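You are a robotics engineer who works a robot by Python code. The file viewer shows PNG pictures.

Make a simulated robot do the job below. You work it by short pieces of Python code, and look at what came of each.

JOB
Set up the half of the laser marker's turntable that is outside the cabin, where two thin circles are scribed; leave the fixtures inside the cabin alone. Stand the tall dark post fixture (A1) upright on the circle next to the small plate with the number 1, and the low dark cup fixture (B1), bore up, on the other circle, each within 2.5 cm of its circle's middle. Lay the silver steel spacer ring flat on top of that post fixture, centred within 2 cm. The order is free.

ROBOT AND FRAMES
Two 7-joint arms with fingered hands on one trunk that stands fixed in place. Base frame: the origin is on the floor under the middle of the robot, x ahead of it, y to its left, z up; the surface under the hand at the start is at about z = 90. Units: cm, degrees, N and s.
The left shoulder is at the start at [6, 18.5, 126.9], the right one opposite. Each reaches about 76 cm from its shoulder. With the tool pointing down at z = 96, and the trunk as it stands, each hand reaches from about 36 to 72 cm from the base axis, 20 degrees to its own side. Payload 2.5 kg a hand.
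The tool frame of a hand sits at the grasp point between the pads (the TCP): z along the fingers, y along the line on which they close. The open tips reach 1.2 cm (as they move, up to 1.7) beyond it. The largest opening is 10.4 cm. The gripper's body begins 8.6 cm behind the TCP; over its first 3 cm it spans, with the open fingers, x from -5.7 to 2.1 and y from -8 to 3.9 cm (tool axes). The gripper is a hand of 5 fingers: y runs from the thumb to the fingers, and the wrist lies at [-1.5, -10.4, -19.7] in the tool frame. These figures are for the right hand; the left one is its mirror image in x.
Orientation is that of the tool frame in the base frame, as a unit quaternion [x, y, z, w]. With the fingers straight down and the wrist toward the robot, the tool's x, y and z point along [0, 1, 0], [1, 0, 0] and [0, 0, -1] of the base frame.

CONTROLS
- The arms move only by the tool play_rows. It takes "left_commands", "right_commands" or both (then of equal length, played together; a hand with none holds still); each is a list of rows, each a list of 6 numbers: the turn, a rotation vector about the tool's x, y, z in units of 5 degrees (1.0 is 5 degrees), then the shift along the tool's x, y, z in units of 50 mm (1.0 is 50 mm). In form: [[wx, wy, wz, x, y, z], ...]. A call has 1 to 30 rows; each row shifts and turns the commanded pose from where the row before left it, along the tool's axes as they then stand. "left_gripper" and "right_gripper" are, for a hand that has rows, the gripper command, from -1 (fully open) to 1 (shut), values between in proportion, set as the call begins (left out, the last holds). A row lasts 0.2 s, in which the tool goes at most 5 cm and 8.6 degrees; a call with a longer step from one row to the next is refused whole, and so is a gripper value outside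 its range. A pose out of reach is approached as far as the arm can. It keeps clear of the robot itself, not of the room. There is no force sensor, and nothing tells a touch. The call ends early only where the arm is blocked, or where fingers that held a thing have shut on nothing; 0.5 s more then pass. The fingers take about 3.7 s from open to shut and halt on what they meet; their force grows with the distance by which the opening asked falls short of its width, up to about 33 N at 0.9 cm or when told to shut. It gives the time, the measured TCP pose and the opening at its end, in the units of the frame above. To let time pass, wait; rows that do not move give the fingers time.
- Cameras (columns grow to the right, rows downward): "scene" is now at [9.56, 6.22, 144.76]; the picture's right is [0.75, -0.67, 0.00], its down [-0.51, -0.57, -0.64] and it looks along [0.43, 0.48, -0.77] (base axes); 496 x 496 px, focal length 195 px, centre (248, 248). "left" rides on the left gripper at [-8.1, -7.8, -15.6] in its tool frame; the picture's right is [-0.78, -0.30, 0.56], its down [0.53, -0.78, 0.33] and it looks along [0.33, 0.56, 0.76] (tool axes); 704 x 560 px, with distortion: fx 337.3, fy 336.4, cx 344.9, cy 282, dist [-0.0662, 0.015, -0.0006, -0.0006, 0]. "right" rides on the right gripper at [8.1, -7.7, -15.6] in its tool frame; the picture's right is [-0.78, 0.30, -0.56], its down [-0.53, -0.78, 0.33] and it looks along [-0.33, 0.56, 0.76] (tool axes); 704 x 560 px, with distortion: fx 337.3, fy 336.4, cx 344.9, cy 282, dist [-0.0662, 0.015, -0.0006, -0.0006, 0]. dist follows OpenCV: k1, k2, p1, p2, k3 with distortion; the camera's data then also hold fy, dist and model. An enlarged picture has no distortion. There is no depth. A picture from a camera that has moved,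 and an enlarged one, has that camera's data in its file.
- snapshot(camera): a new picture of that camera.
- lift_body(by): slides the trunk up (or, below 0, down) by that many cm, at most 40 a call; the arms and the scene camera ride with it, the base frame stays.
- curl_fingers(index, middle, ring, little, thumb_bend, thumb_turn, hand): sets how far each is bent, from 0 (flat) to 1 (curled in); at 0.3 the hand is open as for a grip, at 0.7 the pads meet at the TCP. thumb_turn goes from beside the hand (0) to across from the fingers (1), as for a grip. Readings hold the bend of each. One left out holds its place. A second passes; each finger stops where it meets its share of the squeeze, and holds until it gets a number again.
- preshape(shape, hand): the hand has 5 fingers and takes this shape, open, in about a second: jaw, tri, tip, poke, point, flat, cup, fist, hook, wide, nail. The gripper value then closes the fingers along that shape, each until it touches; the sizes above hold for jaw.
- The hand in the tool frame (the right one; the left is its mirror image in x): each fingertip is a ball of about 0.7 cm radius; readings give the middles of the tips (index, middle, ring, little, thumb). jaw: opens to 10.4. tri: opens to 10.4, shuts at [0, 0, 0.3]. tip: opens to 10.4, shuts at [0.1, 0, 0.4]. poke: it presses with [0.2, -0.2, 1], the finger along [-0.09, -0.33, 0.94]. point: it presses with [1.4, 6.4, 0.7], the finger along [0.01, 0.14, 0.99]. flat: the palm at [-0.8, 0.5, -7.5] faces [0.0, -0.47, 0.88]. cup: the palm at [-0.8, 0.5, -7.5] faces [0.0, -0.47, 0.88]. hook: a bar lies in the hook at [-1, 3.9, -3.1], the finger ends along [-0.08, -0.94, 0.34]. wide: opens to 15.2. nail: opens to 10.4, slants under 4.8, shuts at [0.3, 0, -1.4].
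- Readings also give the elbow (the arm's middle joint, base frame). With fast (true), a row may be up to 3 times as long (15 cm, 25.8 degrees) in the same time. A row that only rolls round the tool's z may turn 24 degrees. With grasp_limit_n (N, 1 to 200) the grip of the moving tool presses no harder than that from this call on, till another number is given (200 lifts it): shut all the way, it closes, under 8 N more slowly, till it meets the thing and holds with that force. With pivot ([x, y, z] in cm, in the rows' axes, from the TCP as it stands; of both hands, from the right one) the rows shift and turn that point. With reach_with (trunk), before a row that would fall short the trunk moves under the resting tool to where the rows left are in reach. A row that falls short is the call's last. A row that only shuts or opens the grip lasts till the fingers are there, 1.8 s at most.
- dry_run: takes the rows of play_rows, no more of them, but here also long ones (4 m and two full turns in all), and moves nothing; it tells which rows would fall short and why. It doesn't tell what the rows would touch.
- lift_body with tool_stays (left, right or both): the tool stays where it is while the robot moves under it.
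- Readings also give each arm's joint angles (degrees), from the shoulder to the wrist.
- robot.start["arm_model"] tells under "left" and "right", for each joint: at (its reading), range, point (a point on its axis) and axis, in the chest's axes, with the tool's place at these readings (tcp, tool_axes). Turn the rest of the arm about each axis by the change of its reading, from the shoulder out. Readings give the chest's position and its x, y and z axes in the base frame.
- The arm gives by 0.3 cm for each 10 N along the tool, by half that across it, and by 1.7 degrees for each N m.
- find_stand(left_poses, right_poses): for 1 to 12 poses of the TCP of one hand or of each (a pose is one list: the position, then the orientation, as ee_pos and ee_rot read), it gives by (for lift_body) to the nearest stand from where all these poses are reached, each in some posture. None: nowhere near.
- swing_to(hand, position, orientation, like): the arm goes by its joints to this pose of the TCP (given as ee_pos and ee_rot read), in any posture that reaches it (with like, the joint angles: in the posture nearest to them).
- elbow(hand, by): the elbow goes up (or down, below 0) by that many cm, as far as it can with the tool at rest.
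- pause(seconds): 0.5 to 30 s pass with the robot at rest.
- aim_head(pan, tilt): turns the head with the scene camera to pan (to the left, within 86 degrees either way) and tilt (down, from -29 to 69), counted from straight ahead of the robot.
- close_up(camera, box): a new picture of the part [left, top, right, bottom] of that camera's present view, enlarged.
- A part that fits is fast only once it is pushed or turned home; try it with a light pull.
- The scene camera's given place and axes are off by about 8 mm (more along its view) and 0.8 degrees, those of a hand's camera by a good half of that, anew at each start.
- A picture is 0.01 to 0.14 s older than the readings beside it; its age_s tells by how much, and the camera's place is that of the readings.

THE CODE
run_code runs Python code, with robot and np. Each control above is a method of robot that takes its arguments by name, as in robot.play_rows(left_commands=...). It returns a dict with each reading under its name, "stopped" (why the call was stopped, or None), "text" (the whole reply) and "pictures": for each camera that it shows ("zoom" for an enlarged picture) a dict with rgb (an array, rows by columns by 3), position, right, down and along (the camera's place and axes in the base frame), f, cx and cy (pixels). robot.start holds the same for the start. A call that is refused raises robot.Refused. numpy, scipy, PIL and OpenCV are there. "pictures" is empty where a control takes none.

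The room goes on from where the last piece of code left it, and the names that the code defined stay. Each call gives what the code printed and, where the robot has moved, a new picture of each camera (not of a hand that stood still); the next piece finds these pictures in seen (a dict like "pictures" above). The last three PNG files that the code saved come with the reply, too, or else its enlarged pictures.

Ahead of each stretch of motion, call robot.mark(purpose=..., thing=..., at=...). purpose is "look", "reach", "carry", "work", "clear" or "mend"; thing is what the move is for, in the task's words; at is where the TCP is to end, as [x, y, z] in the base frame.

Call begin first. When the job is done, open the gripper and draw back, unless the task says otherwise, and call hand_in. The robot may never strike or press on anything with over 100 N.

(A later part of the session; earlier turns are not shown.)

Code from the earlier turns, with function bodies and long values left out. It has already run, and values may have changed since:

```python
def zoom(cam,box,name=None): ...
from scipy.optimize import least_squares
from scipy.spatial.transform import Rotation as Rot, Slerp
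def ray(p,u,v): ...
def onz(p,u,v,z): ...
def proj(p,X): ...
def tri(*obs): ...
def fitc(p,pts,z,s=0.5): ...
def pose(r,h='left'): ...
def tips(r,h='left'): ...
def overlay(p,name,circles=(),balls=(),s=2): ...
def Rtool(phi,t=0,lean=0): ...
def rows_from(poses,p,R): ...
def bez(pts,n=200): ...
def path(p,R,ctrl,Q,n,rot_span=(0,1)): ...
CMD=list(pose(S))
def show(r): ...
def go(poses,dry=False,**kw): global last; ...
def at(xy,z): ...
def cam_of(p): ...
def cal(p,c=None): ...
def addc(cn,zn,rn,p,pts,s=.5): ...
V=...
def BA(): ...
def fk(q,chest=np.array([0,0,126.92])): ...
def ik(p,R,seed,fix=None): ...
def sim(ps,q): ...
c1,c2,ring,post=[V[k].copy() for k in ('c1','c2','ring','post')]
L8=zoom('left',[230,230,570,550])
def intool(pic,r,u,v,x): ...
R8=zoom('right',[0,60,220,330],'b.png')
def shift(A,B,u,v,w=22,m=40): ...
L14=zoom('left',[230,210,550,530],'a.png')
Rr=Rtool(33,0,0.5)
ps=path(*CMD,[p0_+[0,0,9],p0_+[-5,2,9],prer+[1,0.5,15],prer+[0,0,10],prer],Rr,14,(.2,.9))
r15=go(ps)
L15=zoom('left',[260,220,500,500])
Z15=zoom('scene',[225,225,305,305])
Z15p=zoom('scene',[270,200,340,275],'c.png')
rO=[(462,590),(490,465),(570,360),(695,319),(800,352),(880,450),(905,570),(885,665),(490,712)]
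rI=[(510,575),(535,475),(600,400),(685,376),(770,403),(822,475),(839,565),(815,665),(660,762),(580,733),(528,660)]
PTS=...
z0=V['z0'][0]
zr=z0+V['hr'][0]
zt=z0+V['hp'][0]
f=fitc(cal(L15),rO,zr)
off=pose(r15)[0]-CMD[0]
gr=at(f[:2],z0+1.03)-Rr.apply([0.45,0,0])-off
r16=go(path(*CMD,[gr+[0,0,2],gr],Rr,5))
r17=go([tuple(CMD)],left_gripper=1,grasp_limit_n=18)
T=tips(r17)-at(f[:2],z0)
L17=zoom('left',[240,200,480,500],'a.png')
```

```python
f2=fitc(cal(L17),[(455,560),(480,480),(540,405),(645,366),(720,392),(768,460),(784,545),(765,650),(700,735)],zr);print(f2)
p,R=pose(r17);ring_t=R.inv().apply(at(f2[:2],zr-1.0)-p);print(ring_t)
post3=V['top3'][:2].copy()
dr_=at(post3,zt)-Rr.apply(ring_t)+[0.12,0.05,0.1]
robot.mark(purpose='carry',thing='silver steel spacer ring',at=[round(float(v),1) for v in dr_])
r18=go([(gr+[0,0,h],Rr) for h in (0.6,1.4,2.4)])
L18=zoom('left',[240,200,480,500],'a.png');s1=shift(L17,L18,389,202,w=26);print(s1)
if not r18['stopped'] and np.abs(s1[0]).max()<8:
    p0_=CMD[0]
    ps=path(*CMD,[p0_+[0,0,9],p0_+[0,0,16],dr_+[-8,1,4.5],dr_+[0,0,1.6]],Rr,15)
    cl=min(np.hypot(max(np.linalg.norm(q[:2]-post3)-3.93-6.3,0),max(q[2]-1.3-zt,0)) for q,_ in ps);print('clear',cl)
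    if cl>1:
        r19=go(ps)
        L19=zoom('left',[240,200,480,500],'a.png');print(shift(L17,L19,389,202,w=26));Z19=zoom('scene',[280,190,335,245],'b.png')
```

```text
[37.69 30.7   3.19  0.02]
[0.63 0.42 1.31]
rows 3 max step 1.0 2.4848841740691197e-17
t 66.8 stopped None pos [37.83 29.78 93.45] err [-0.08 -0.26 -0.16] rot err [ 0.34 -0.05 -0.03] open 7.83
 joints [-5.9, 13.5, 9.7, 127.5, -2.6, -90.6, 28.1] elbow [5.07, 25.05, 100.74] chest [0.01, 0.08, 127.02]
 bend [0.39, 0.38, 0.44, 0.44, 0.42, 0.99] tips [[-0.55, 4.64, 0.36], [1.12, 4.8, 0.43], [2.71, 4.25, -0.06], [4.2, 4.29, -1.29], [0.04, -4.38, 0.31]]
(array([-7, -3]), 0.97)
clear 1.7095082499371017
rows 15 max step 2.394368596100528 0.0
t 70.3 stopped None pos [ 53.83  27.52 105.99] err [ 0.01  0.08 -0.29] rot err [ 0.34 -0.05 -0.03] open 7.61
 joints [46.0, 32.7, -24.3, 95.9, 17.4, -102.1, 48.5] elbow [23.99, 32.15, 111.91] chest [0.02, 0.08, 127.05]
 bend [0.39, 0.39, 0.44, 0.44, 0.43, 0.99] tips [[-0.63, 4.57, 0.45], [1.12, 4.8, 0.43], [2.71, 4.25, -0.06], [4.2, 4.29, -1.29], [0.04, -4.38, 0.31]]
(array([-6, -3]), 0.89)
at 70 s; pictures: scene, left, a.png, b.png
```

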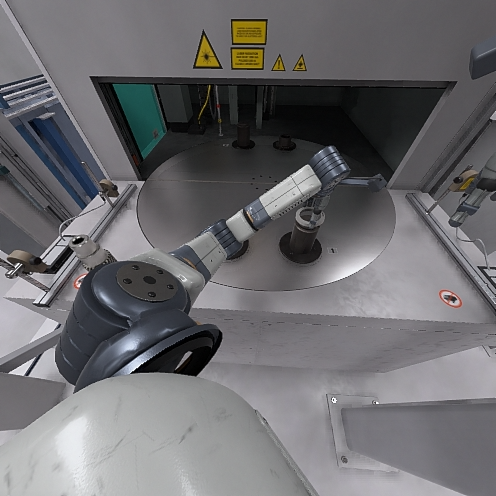

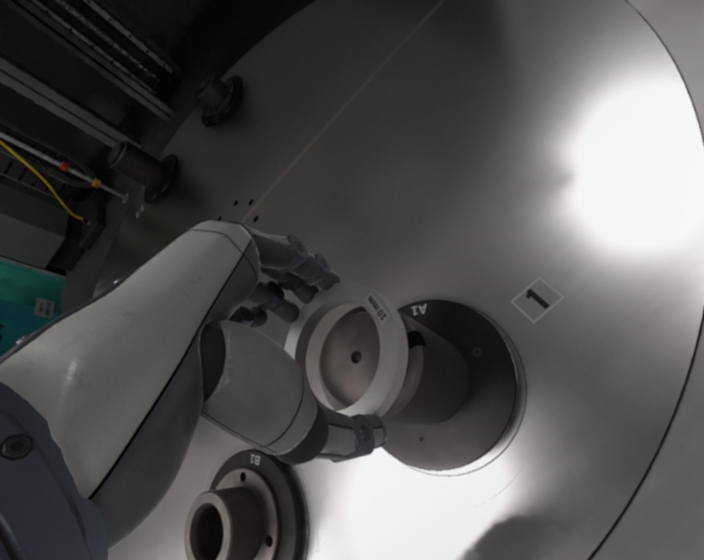

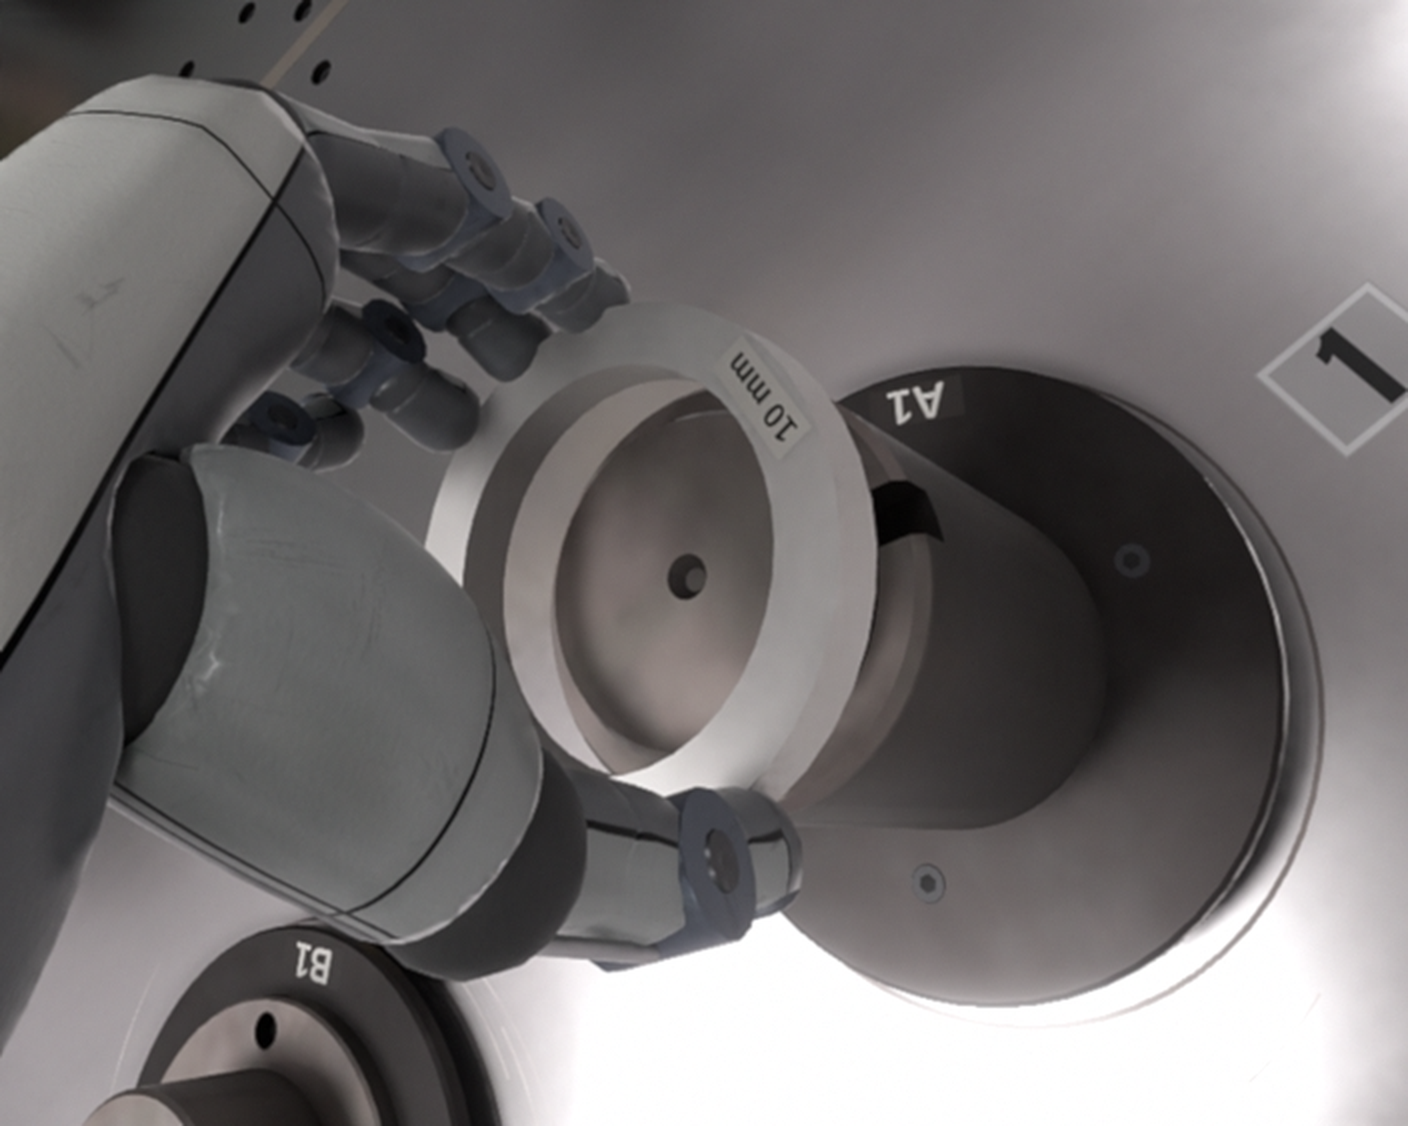

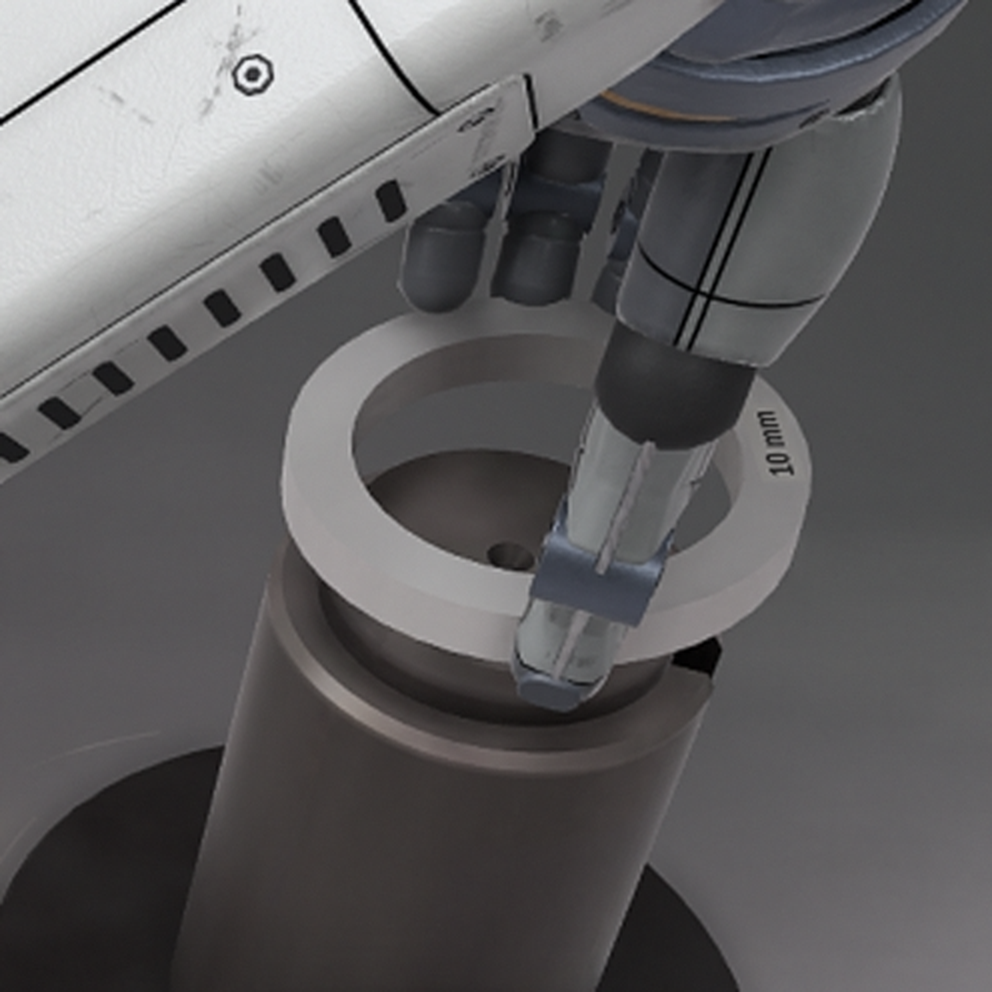

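```python
def ringfit(obs,x0):
    def res(x):
        n=np.array([x[3],x[4],1]);n/=np.linalg.norm(n);r=[]
        for p,pts,rad,h,w in obs:
            c=x[:3]-n*h
            for u,v in pts:
                o,d=ray(p,u/2,v/2);X=o+d*((c-o)@n)/(d@n);r.append(w*(np.linalg.norm(X-c)-rad))
        return r
    s=least_squares(res,np.r_[x0,0,0]);return s.x,np.sqrt(np.mean(s.fun**2))
ri,ro=3.18,4.21
cL=cal(L19);cZ=cal(Z19)
topL=onz(cL,687/2,577/2,zt);topZ=onz(cZ,510/2,556/2,zt);print('top',topL,topZ,tri((cL,687/2,577/2),(cZ,510/2,556/2)))
cZ=dict(cZ);cZ['position']=cZ['position']+(topL-topZ)
oL=[(cL,[(464,570),(485,480),(545,404),(640,366),(715,395),(760,460),(773,550),(755,660),(695,738),(625,774)],ri,0,1),
    (cL,[(426,540),(450,465),(660,302),(825,470),(836,570),(815,680),(770,762)],ro,0,1),
    (cL,[(503,600),(520,505),(570,425),(660,380)],ri,1,1),(cL,[(850,440),(877,550),(862,650),(820,742)],ro,1,1)]
oZ=[(cZ,[(352,440),(385,378),(450,343),(530,333),(385,513),(450,556),(520,573),(741,470),(715,525)],ri,0,1),
    (cZ,[(286,435),(320,365),(390,320),(810,465),(790,410)],ro,0,1),(cZ,[(300,555),(370,620),(490,661),(690,645),(780,580)],ro,1,1)]
for o in (oL,oZ,oL+oZ):
    x,e=ringfit(o,topL+[0,0,2.5]);print(x[:3]-topL,np.degrees(np.arctan(x[3:])),e)
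n=np.array([x[3],x[4],1]);n/=np.linalg.norm(n);print('n in tool',pose(r19)[1].inv().apply(n))
RX=x.copy()
```

```text
top [ 53.81  28.14 103.27] [ 53.82  28.21 103.27] (array([ 53.82,  28.18, 103.25]), [0.03, 0.03])
[-0.14  0.07  2.33] [-3.24  4.08] 0.03001386872047137
[-0.01 -0.01  2.36] [-3.16  4.75] 0.03058571243512068
[-0.18 -0.06  2.52] [-3.    4.96] 0.03948282057752948
n in tool [ 0.1   0.01 -0.99]
at 70 s; pictures: none, as the robot has not moved
```

```python
n=np.array([np.tan(np.radians(-3.15)),np.tan(np.radians(4.4)),1]);n/=np.linalg.norm(n)
ax=np.cross(n,[0,0,1]);dR=Rot.from_rotvec(ax/np.linalg.norm(ax)*np.arcsin(np.linalg.norm(ax)))
cen=topL+[-0.08,0.03,2.35];goal=topL+[0,0,0.9]
p,R=pose(r19);newp=goal-dR.apply(cen-p);tgt=CMD[0]+(newp-p);print(newp-p)
Rl=dR*CMD[1]
r20=go(path(*CMD,[tgt+[0,0,0.8],tgt],Rl,4,(0,.75)))
L20=zoom('left',[240,200,480,500],'a.png');print(shift(L19,L20,382,199,w=26));Z20=zoom('scene',[280,190,335,245],'b.png')
```

```text
[ 0.1  -0.06 -1.51]
rows 4 max step 0.4702752541766454 2.2404695693606413
t 71.3 stopped None pos [ 53.99  27.31 104.45] err [ 0.07 -0.07 -0.32] rot err [ 0.54 -0.07 -0.07] open 7.79
 joints [47.7, 31.0, -28.6, 92.2, 14.1, -103.0, 47.5] elbow [24.28, 31.72, 112.65] chest [0.02, 0.08, 127.05]
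 bend [0.4, 0.39, 0.44, 0.44, 0.42, 0.99] tips [[-0.63, 4.57, 0.45], [1.12, 4.8, 0.43], [2.71, 4.25, -0.06], [4.2, 4.29, -1.29], [0.06, -4.4, 0.26]]
(array([0, 2]), 0.98)
at 71 s; pictures: scene, left, a.png, b.png
```

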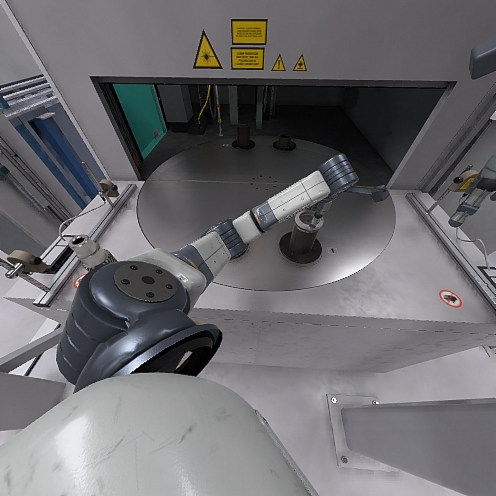

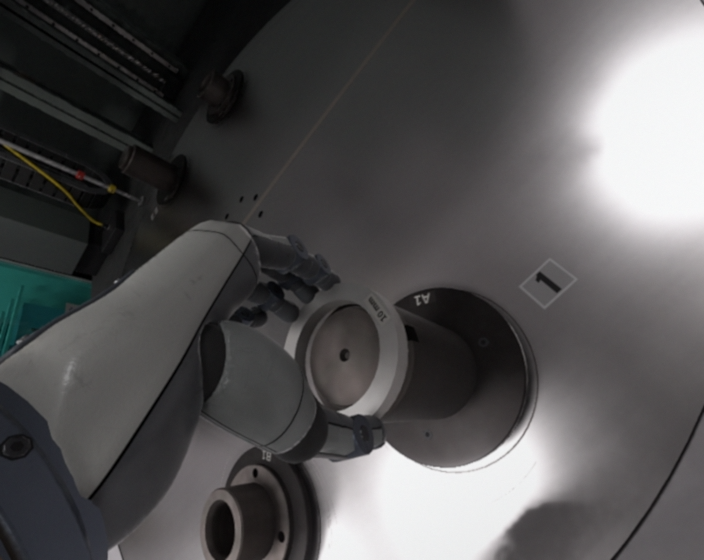

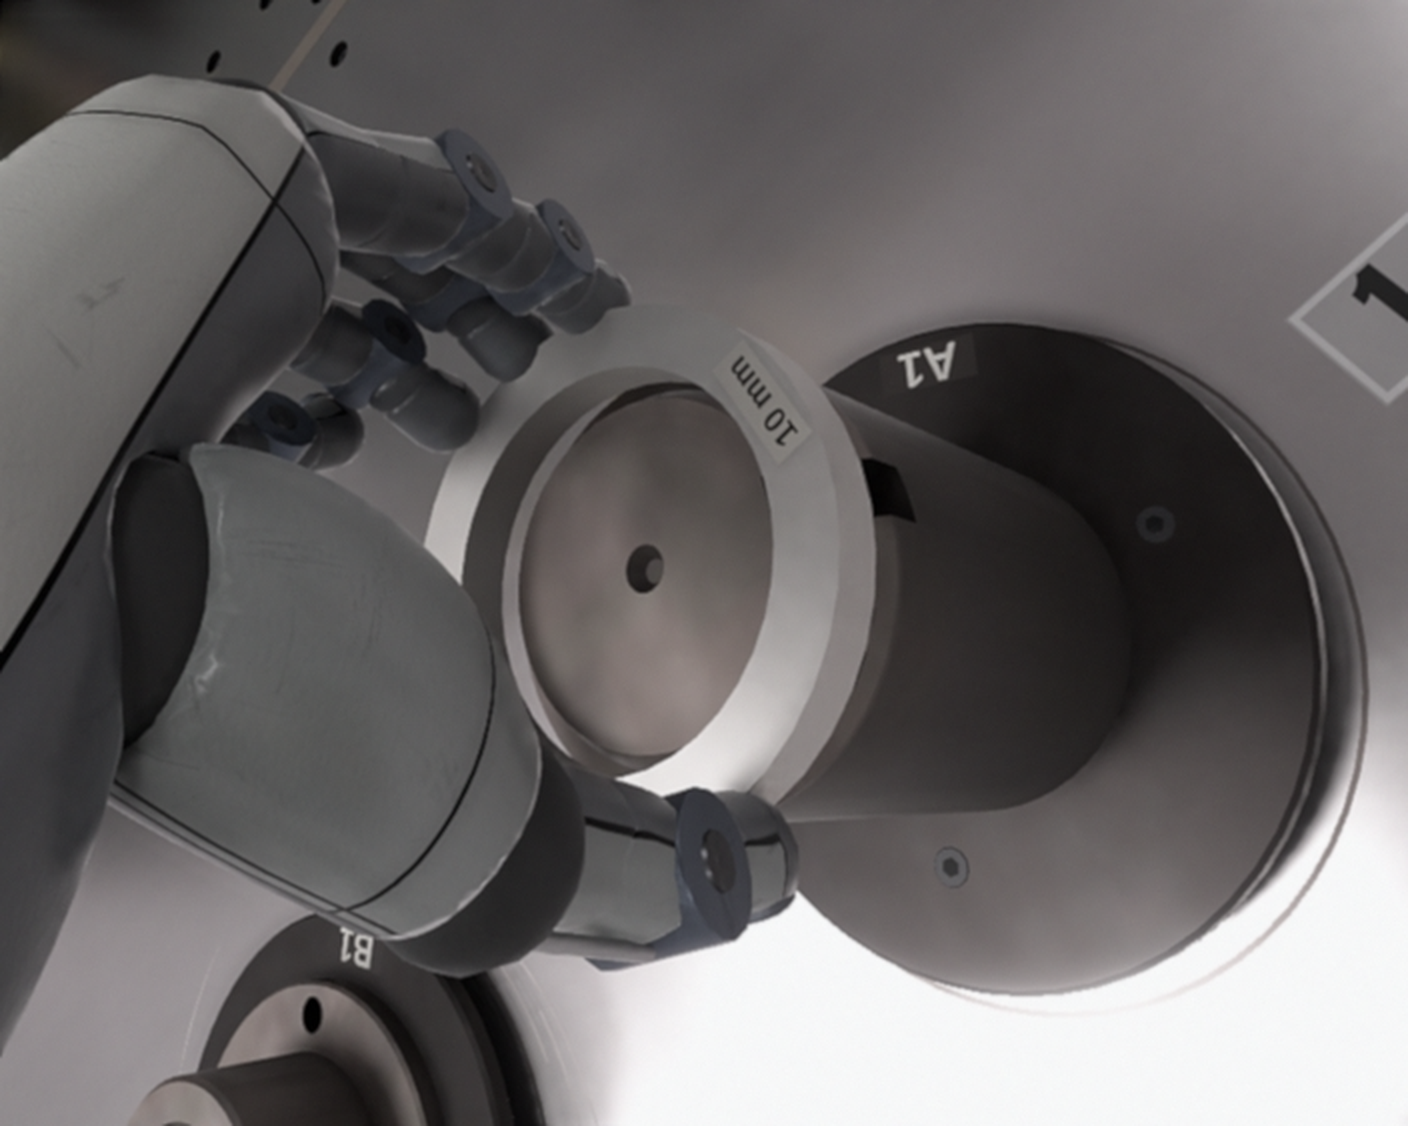

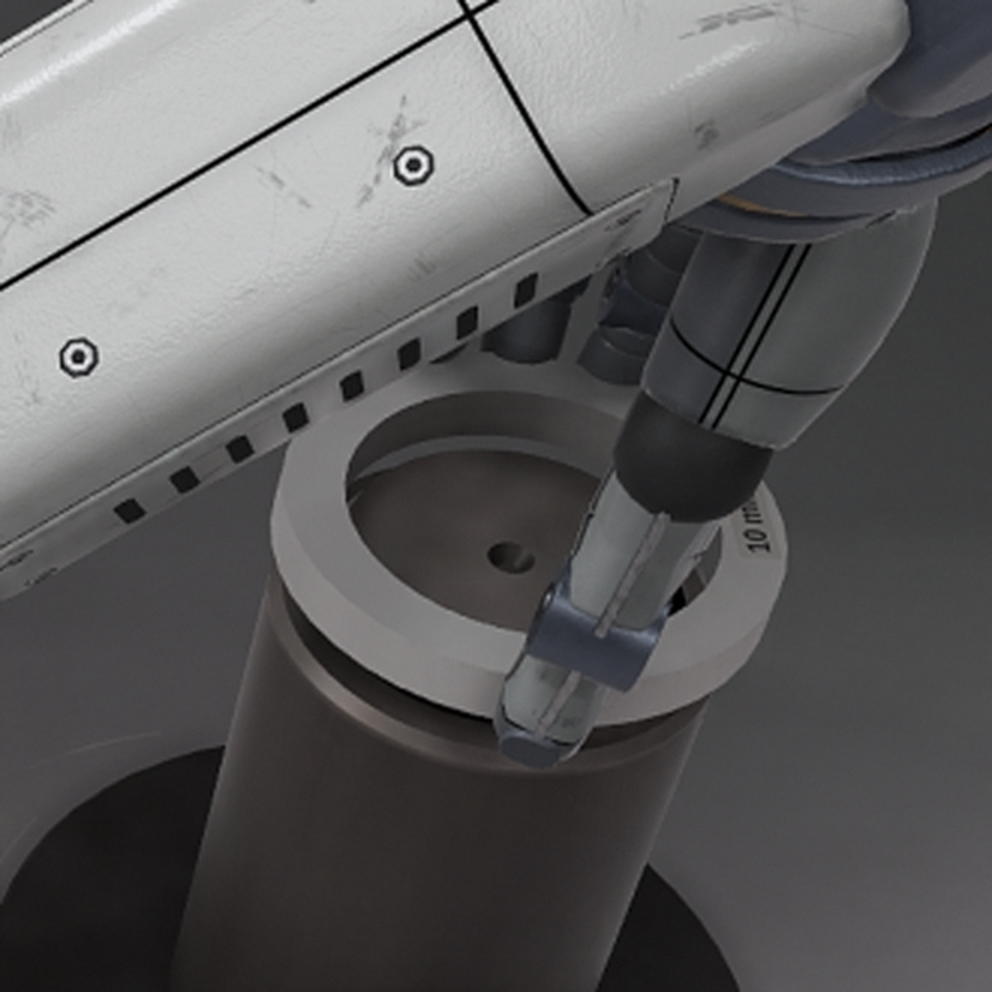

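```python
cL=cal(L20);cZ=cal(Z20)
topL=onz(cL,645/2,568/2,zt);topZ=onz(cZ,510/2,557/2,zt);cZ['position']=cZ['position']+(topL-topZ)
oL=[(cL,)+o[1:] for o in oL]
oZ=[(cZ,[(345,487),(370,433),(430,399),(500,390),(590,408),(375,565),(440,611),(515,632),(721,550),(700,595)],ri,0,1),
    (cZ,[(277,495),(295,440),(787,550)],ro,0,1),(cZ,[(290,595),(370,672),(480,716),(650,718),(740,668)],ro,1,1)]
xs=[]
for o in (oL,oZ,oL+oZ):
    x,e=ringfit(o,topL+[0,0,1]);print(x[:3]-topL,np.degrees(np.arctan(x[3:])),e);xs.append(x[:3]-topL)
m=np.mean(xs,0)
if np.linalg.norm(m[:2])<0.3:
    t1=CMD[0]-np.r_[m[:2],0.2]
    r21=go([(t1,Rl),(t1-[0,0,0.3],Rl)])
    L21=zoom('left',[240,200,480,500],'a.png');print('ring',shift(L20,L21,382,201,w=26),'post',shift(L20,L21,322,284,w=16));Z21=zoom('scene',[280,190,335,245],'b.png')
```

```text
[-0.01  0.05  0.99] [-0.08 -0.23] 0.030024921207440856
[ 0.14 -0.05  1.  ] [0.04 0.64] 0.03276568431829865
[-0.04 -0.1   1.17] [0.26 0.61] 0.04089839143887623
rows 2 max step 0.29999999999999727 8.893392539633611e-16
t 72.1 stopped None pos [ 53.85  27.52 104.08] err [-0.04  0.1  -0.19] rot err [ 0.54 -0.07 -0.07] open 7.83
 joints [46.8, 31.2, -28.5, 92.3, 14.0, -102.2, 47.7] elbow [24.38, 31.89, 112.31] chest [0.02, 0.08, 127.05]
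 bend [0.4, 0.39, 0.44, 0.44, 0.42, 0.99] tips [[-0.63, 4.57, 0.45], [1.12, 4.8, 0.43], [2.71, 4.25, -0.06], [4.2, 4.29, -1.29], [0.06, -4.4, 0.26]]
ring (array([0, 0]), 0.99) post (array([-9, -4]), 0.98)
at 72 s; pictures: scene, left, a.png, b.png
```

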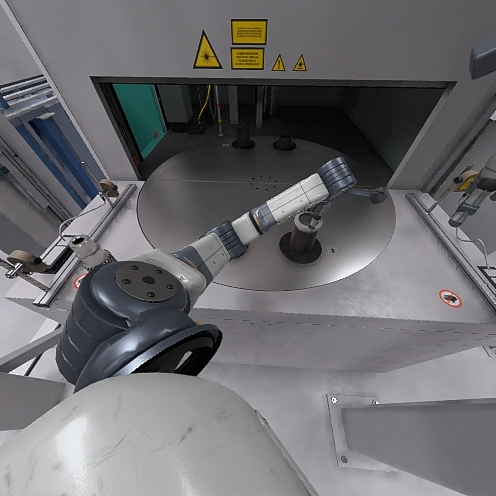

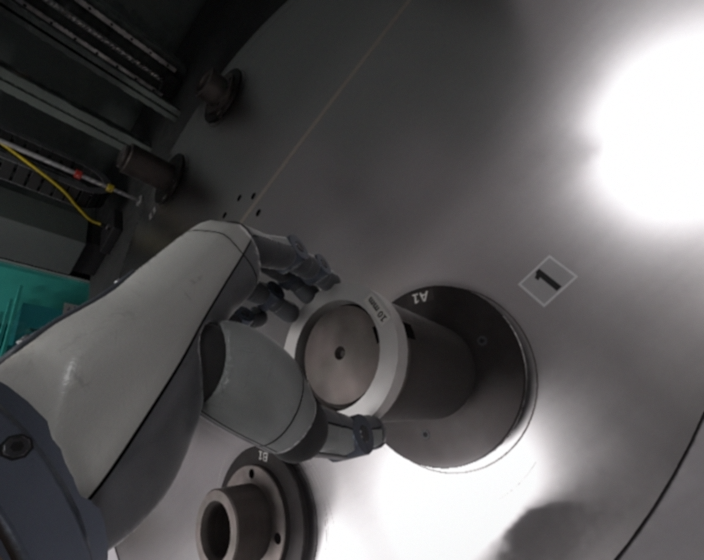

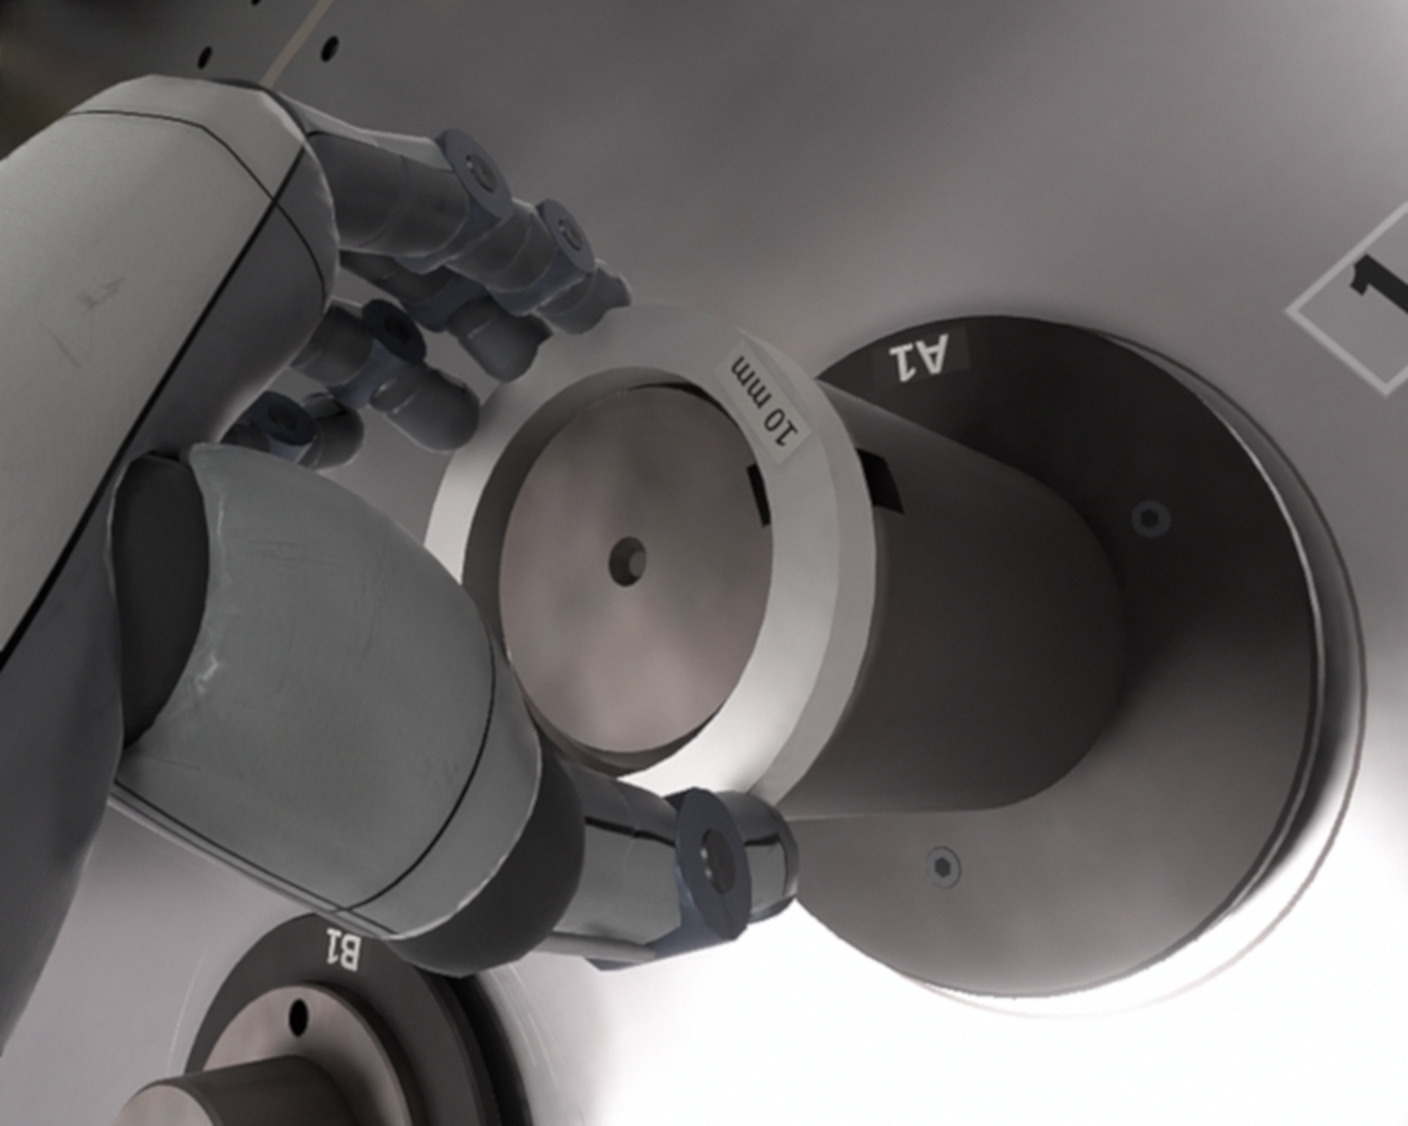

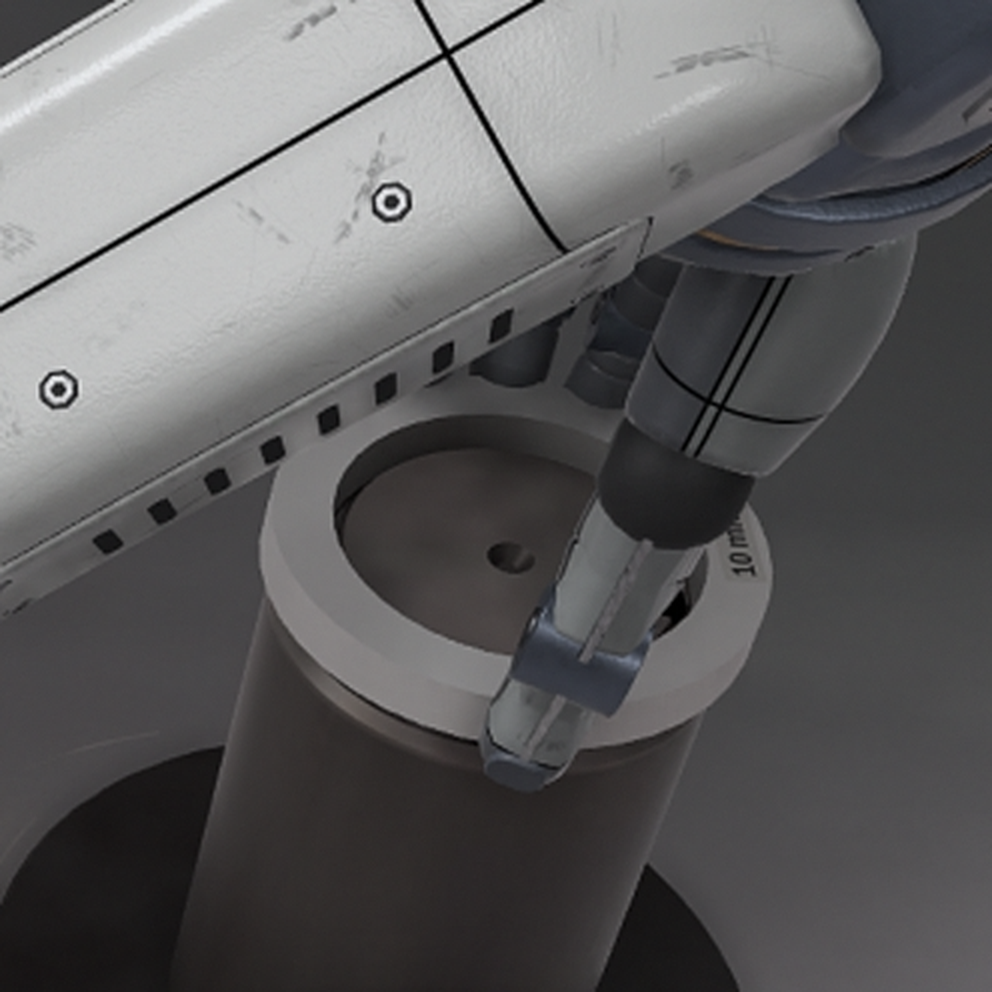

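```python
t2=CMD[0]-[0,0,0.5]
robot.mark(purpose='carry',thing='silver steel spacer ring',at=[round(float(v),1) for v in t2])
r22=go([(t2+[0,0,0.22],Rl),(t2,Rl)])
L22=zoom('left',[240,200,480,500]);print('ring',shift(L21,L22,382,201,w=26),'post',shift(L21,L22,314,281,w=16))
robot.mark(purpose='clear',thing='silver steel spacer ring',at=[round(float(v),1) for v in t2])
r23=go([tuple(CMD)],left_gripper=-1)
L23=zoom('left',[240,200,480,500],'a.png');Z23=zoom('scene',[280,190,335,245],'b.png')
```

```text
rows 2 max step 0.2800000000000012 0.0
t 73.0 stopped None pos [ 53.89  27.51 103.67] err [ 0.    0.09 -0.1 ] rot err [ 0.39 -0.12 -0.08] open 7.84
 joints [46.2, 31.2, -28.6, 92.2, 13.7, -101.5, 48.0] elbow [24.1, 31.61, 111.81] chest [-0.01, -0.02, 127.12]
 bend [0.39, 0.39, 0.44, 0.44, 0.42, 0.99] tips [[-0.57, 4.66, 0.36], [1.12, 4.8, 0.43], [2.71, 4.25, -0.06], [4.2, 4.29, -1.29], [0.06, -4.4, 0.26]]
ring (array([-1, -1]), 0.95) post (array([-9, -1]), 1.0)
rows 1 max step 0.0 0.0
t 74.1 stopped None pos [ 53.89  27.5  103.67] err [ 0.    0.08 -0.1 ] rot err [ 0.54 -0.07 -0.07] open 9.93
 joints [46.2, 31.2, -28.6, 92.1, 13.7, -101.5, 47.9] elbow [24.43, 31.66, 112.22] chest [-0.04, -0.04, 127.12]
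 bend [0.31, 0.3, 0.3, 0.3, 0.32, 0.98] tips [[-0.61, 5.85, 0.32], [1.1, 5.95, 0.38], [2.75, 5.99, 0.03], [4.28, 5.67, -1.89], [0.02, -6.01, 0.19]]
at 74 s; pictures: scene, left, a.png, b.png
```

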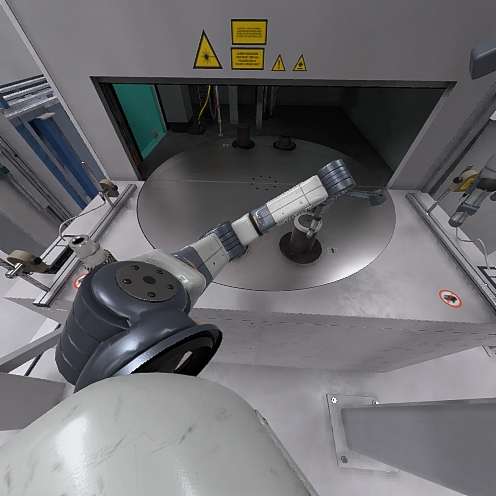

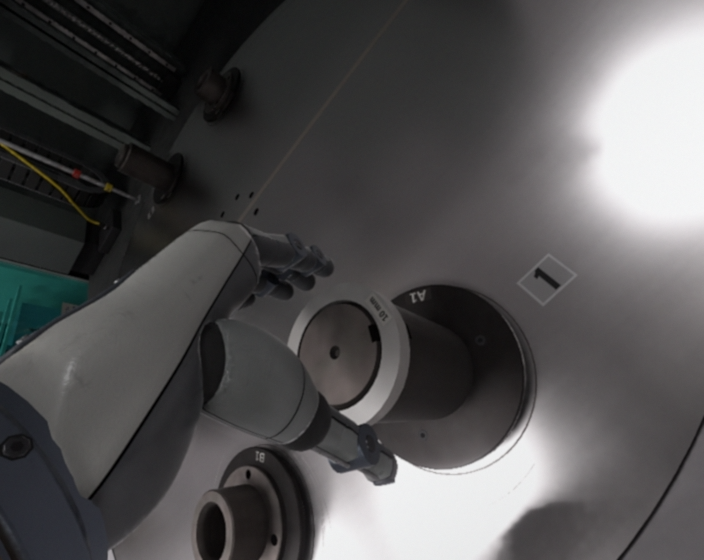

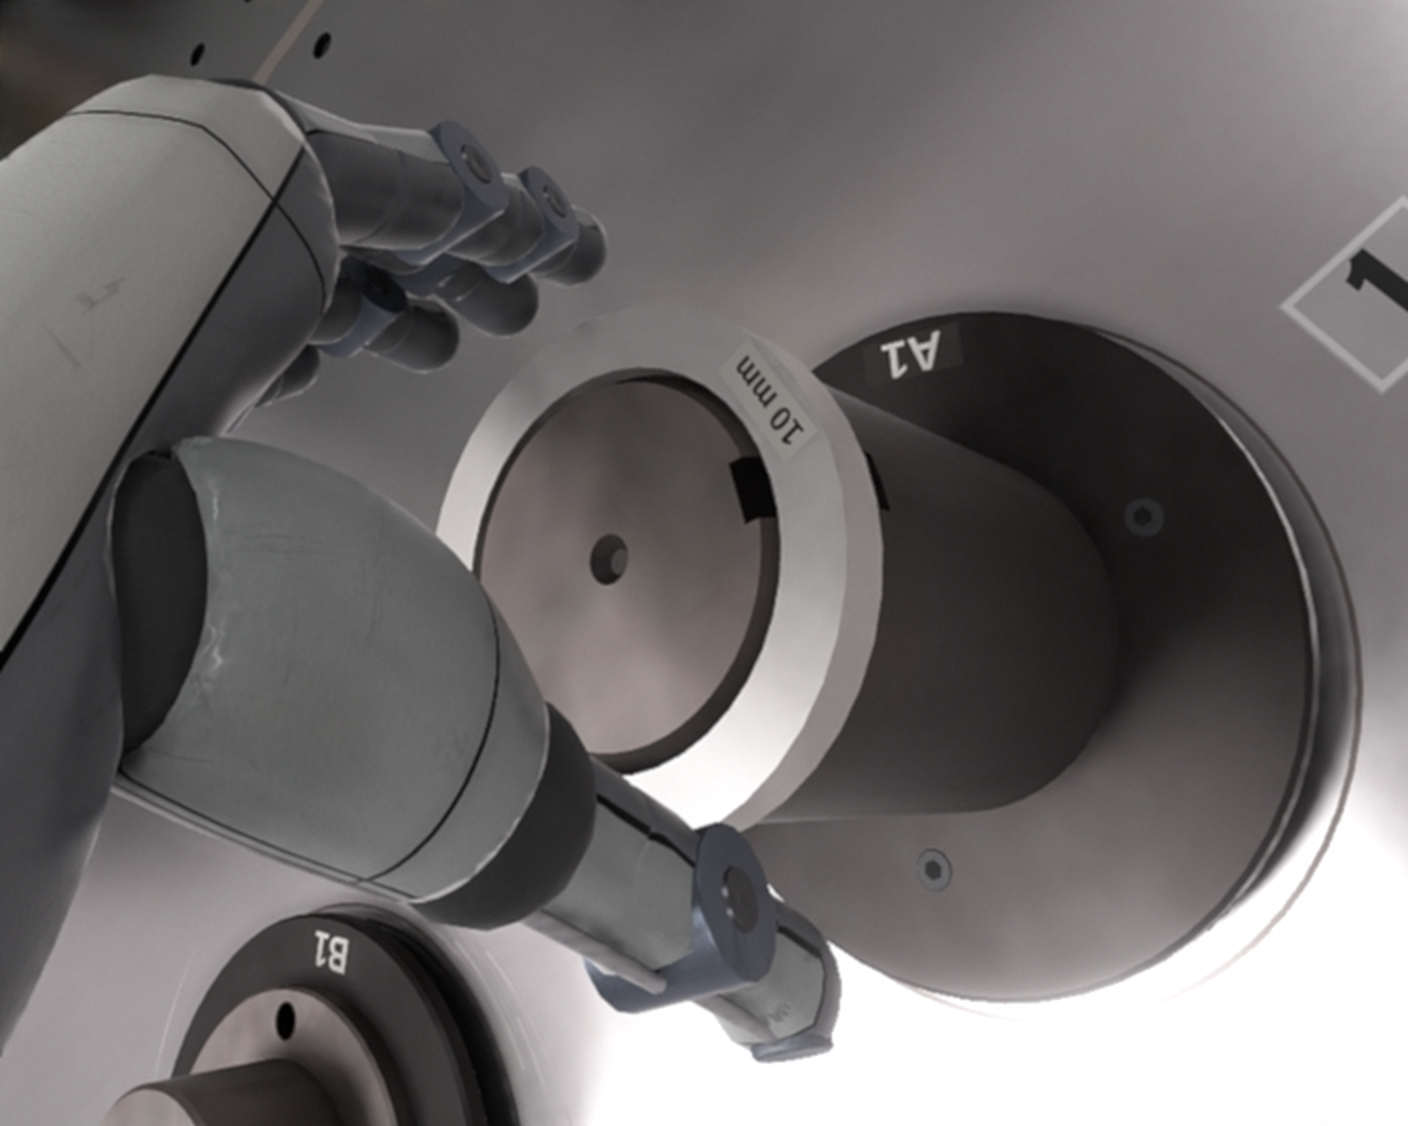

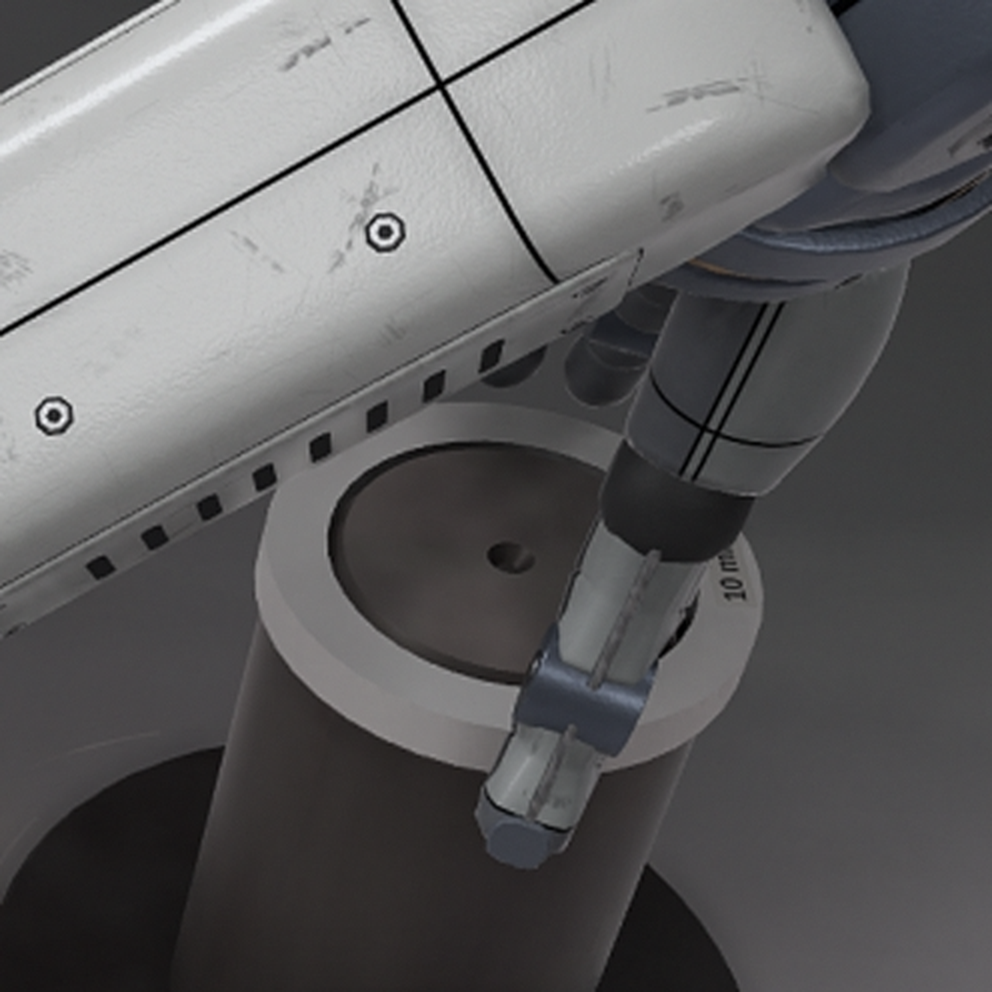

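```python
end=np.array([42,31,117.]);Re=Rtool(28,0,14)
ps=path(*CMD,[CMD[0]+[0,0,8],end],Re,9,(.15,1))
txt=robot.dry_run(left_commands=rows_from(ps,*CMD))['text'];print(txt)
if txt.startswith('every row'):
    robot.mark(purpose='clear',thing='silver steel spacer ring',at=[float(v) for v in end])
    r24=go(ps)
    Z24=zoom('scene',[195,180,345,300],'a.png');R24=zoom('right',[0,150,200,370],'b.png');L24=zoom('left',[200,180,560,480],'c.png')
```

```text
every row is in reach
left fingertips at the last pose, as now bent (base frame): [[47.4, 33.2, 117.9], [46.7, 34.7, 117.9], [45.9, 36.2, 118.3], [44.5, 37.2, 120.0], [37.0, 28.3, 115.2]]
rows 9 max step 2.823101872328671 2.7253243151226005
t 76.5 stopped None pos [ 42.13  30.97 116.88] err [ 0.13 -0.03 -0.12] rot err [ 0.35  0.05 -0.19] open 9.71
 joints [37.3, 56.0, -8.2, 134.3, 35.1, -113.7, 53.6] elbow [16.72, 40.8, 115.88] chest [-0.03, -0.04, 127.12]
 bend [0.3, 0.3, 0.3, 0.3, 0.33, 0.98] tips [[-0.61, 5.8, 0.33], [1.1, 5.95, 0.38], [2.75, 5.99, 0.03], [4.28, 5.67, -1.89], [0.07, -5.92, 0.25]]
at 79 s; pictures: scene, left, a.png, b.png, c.png
```

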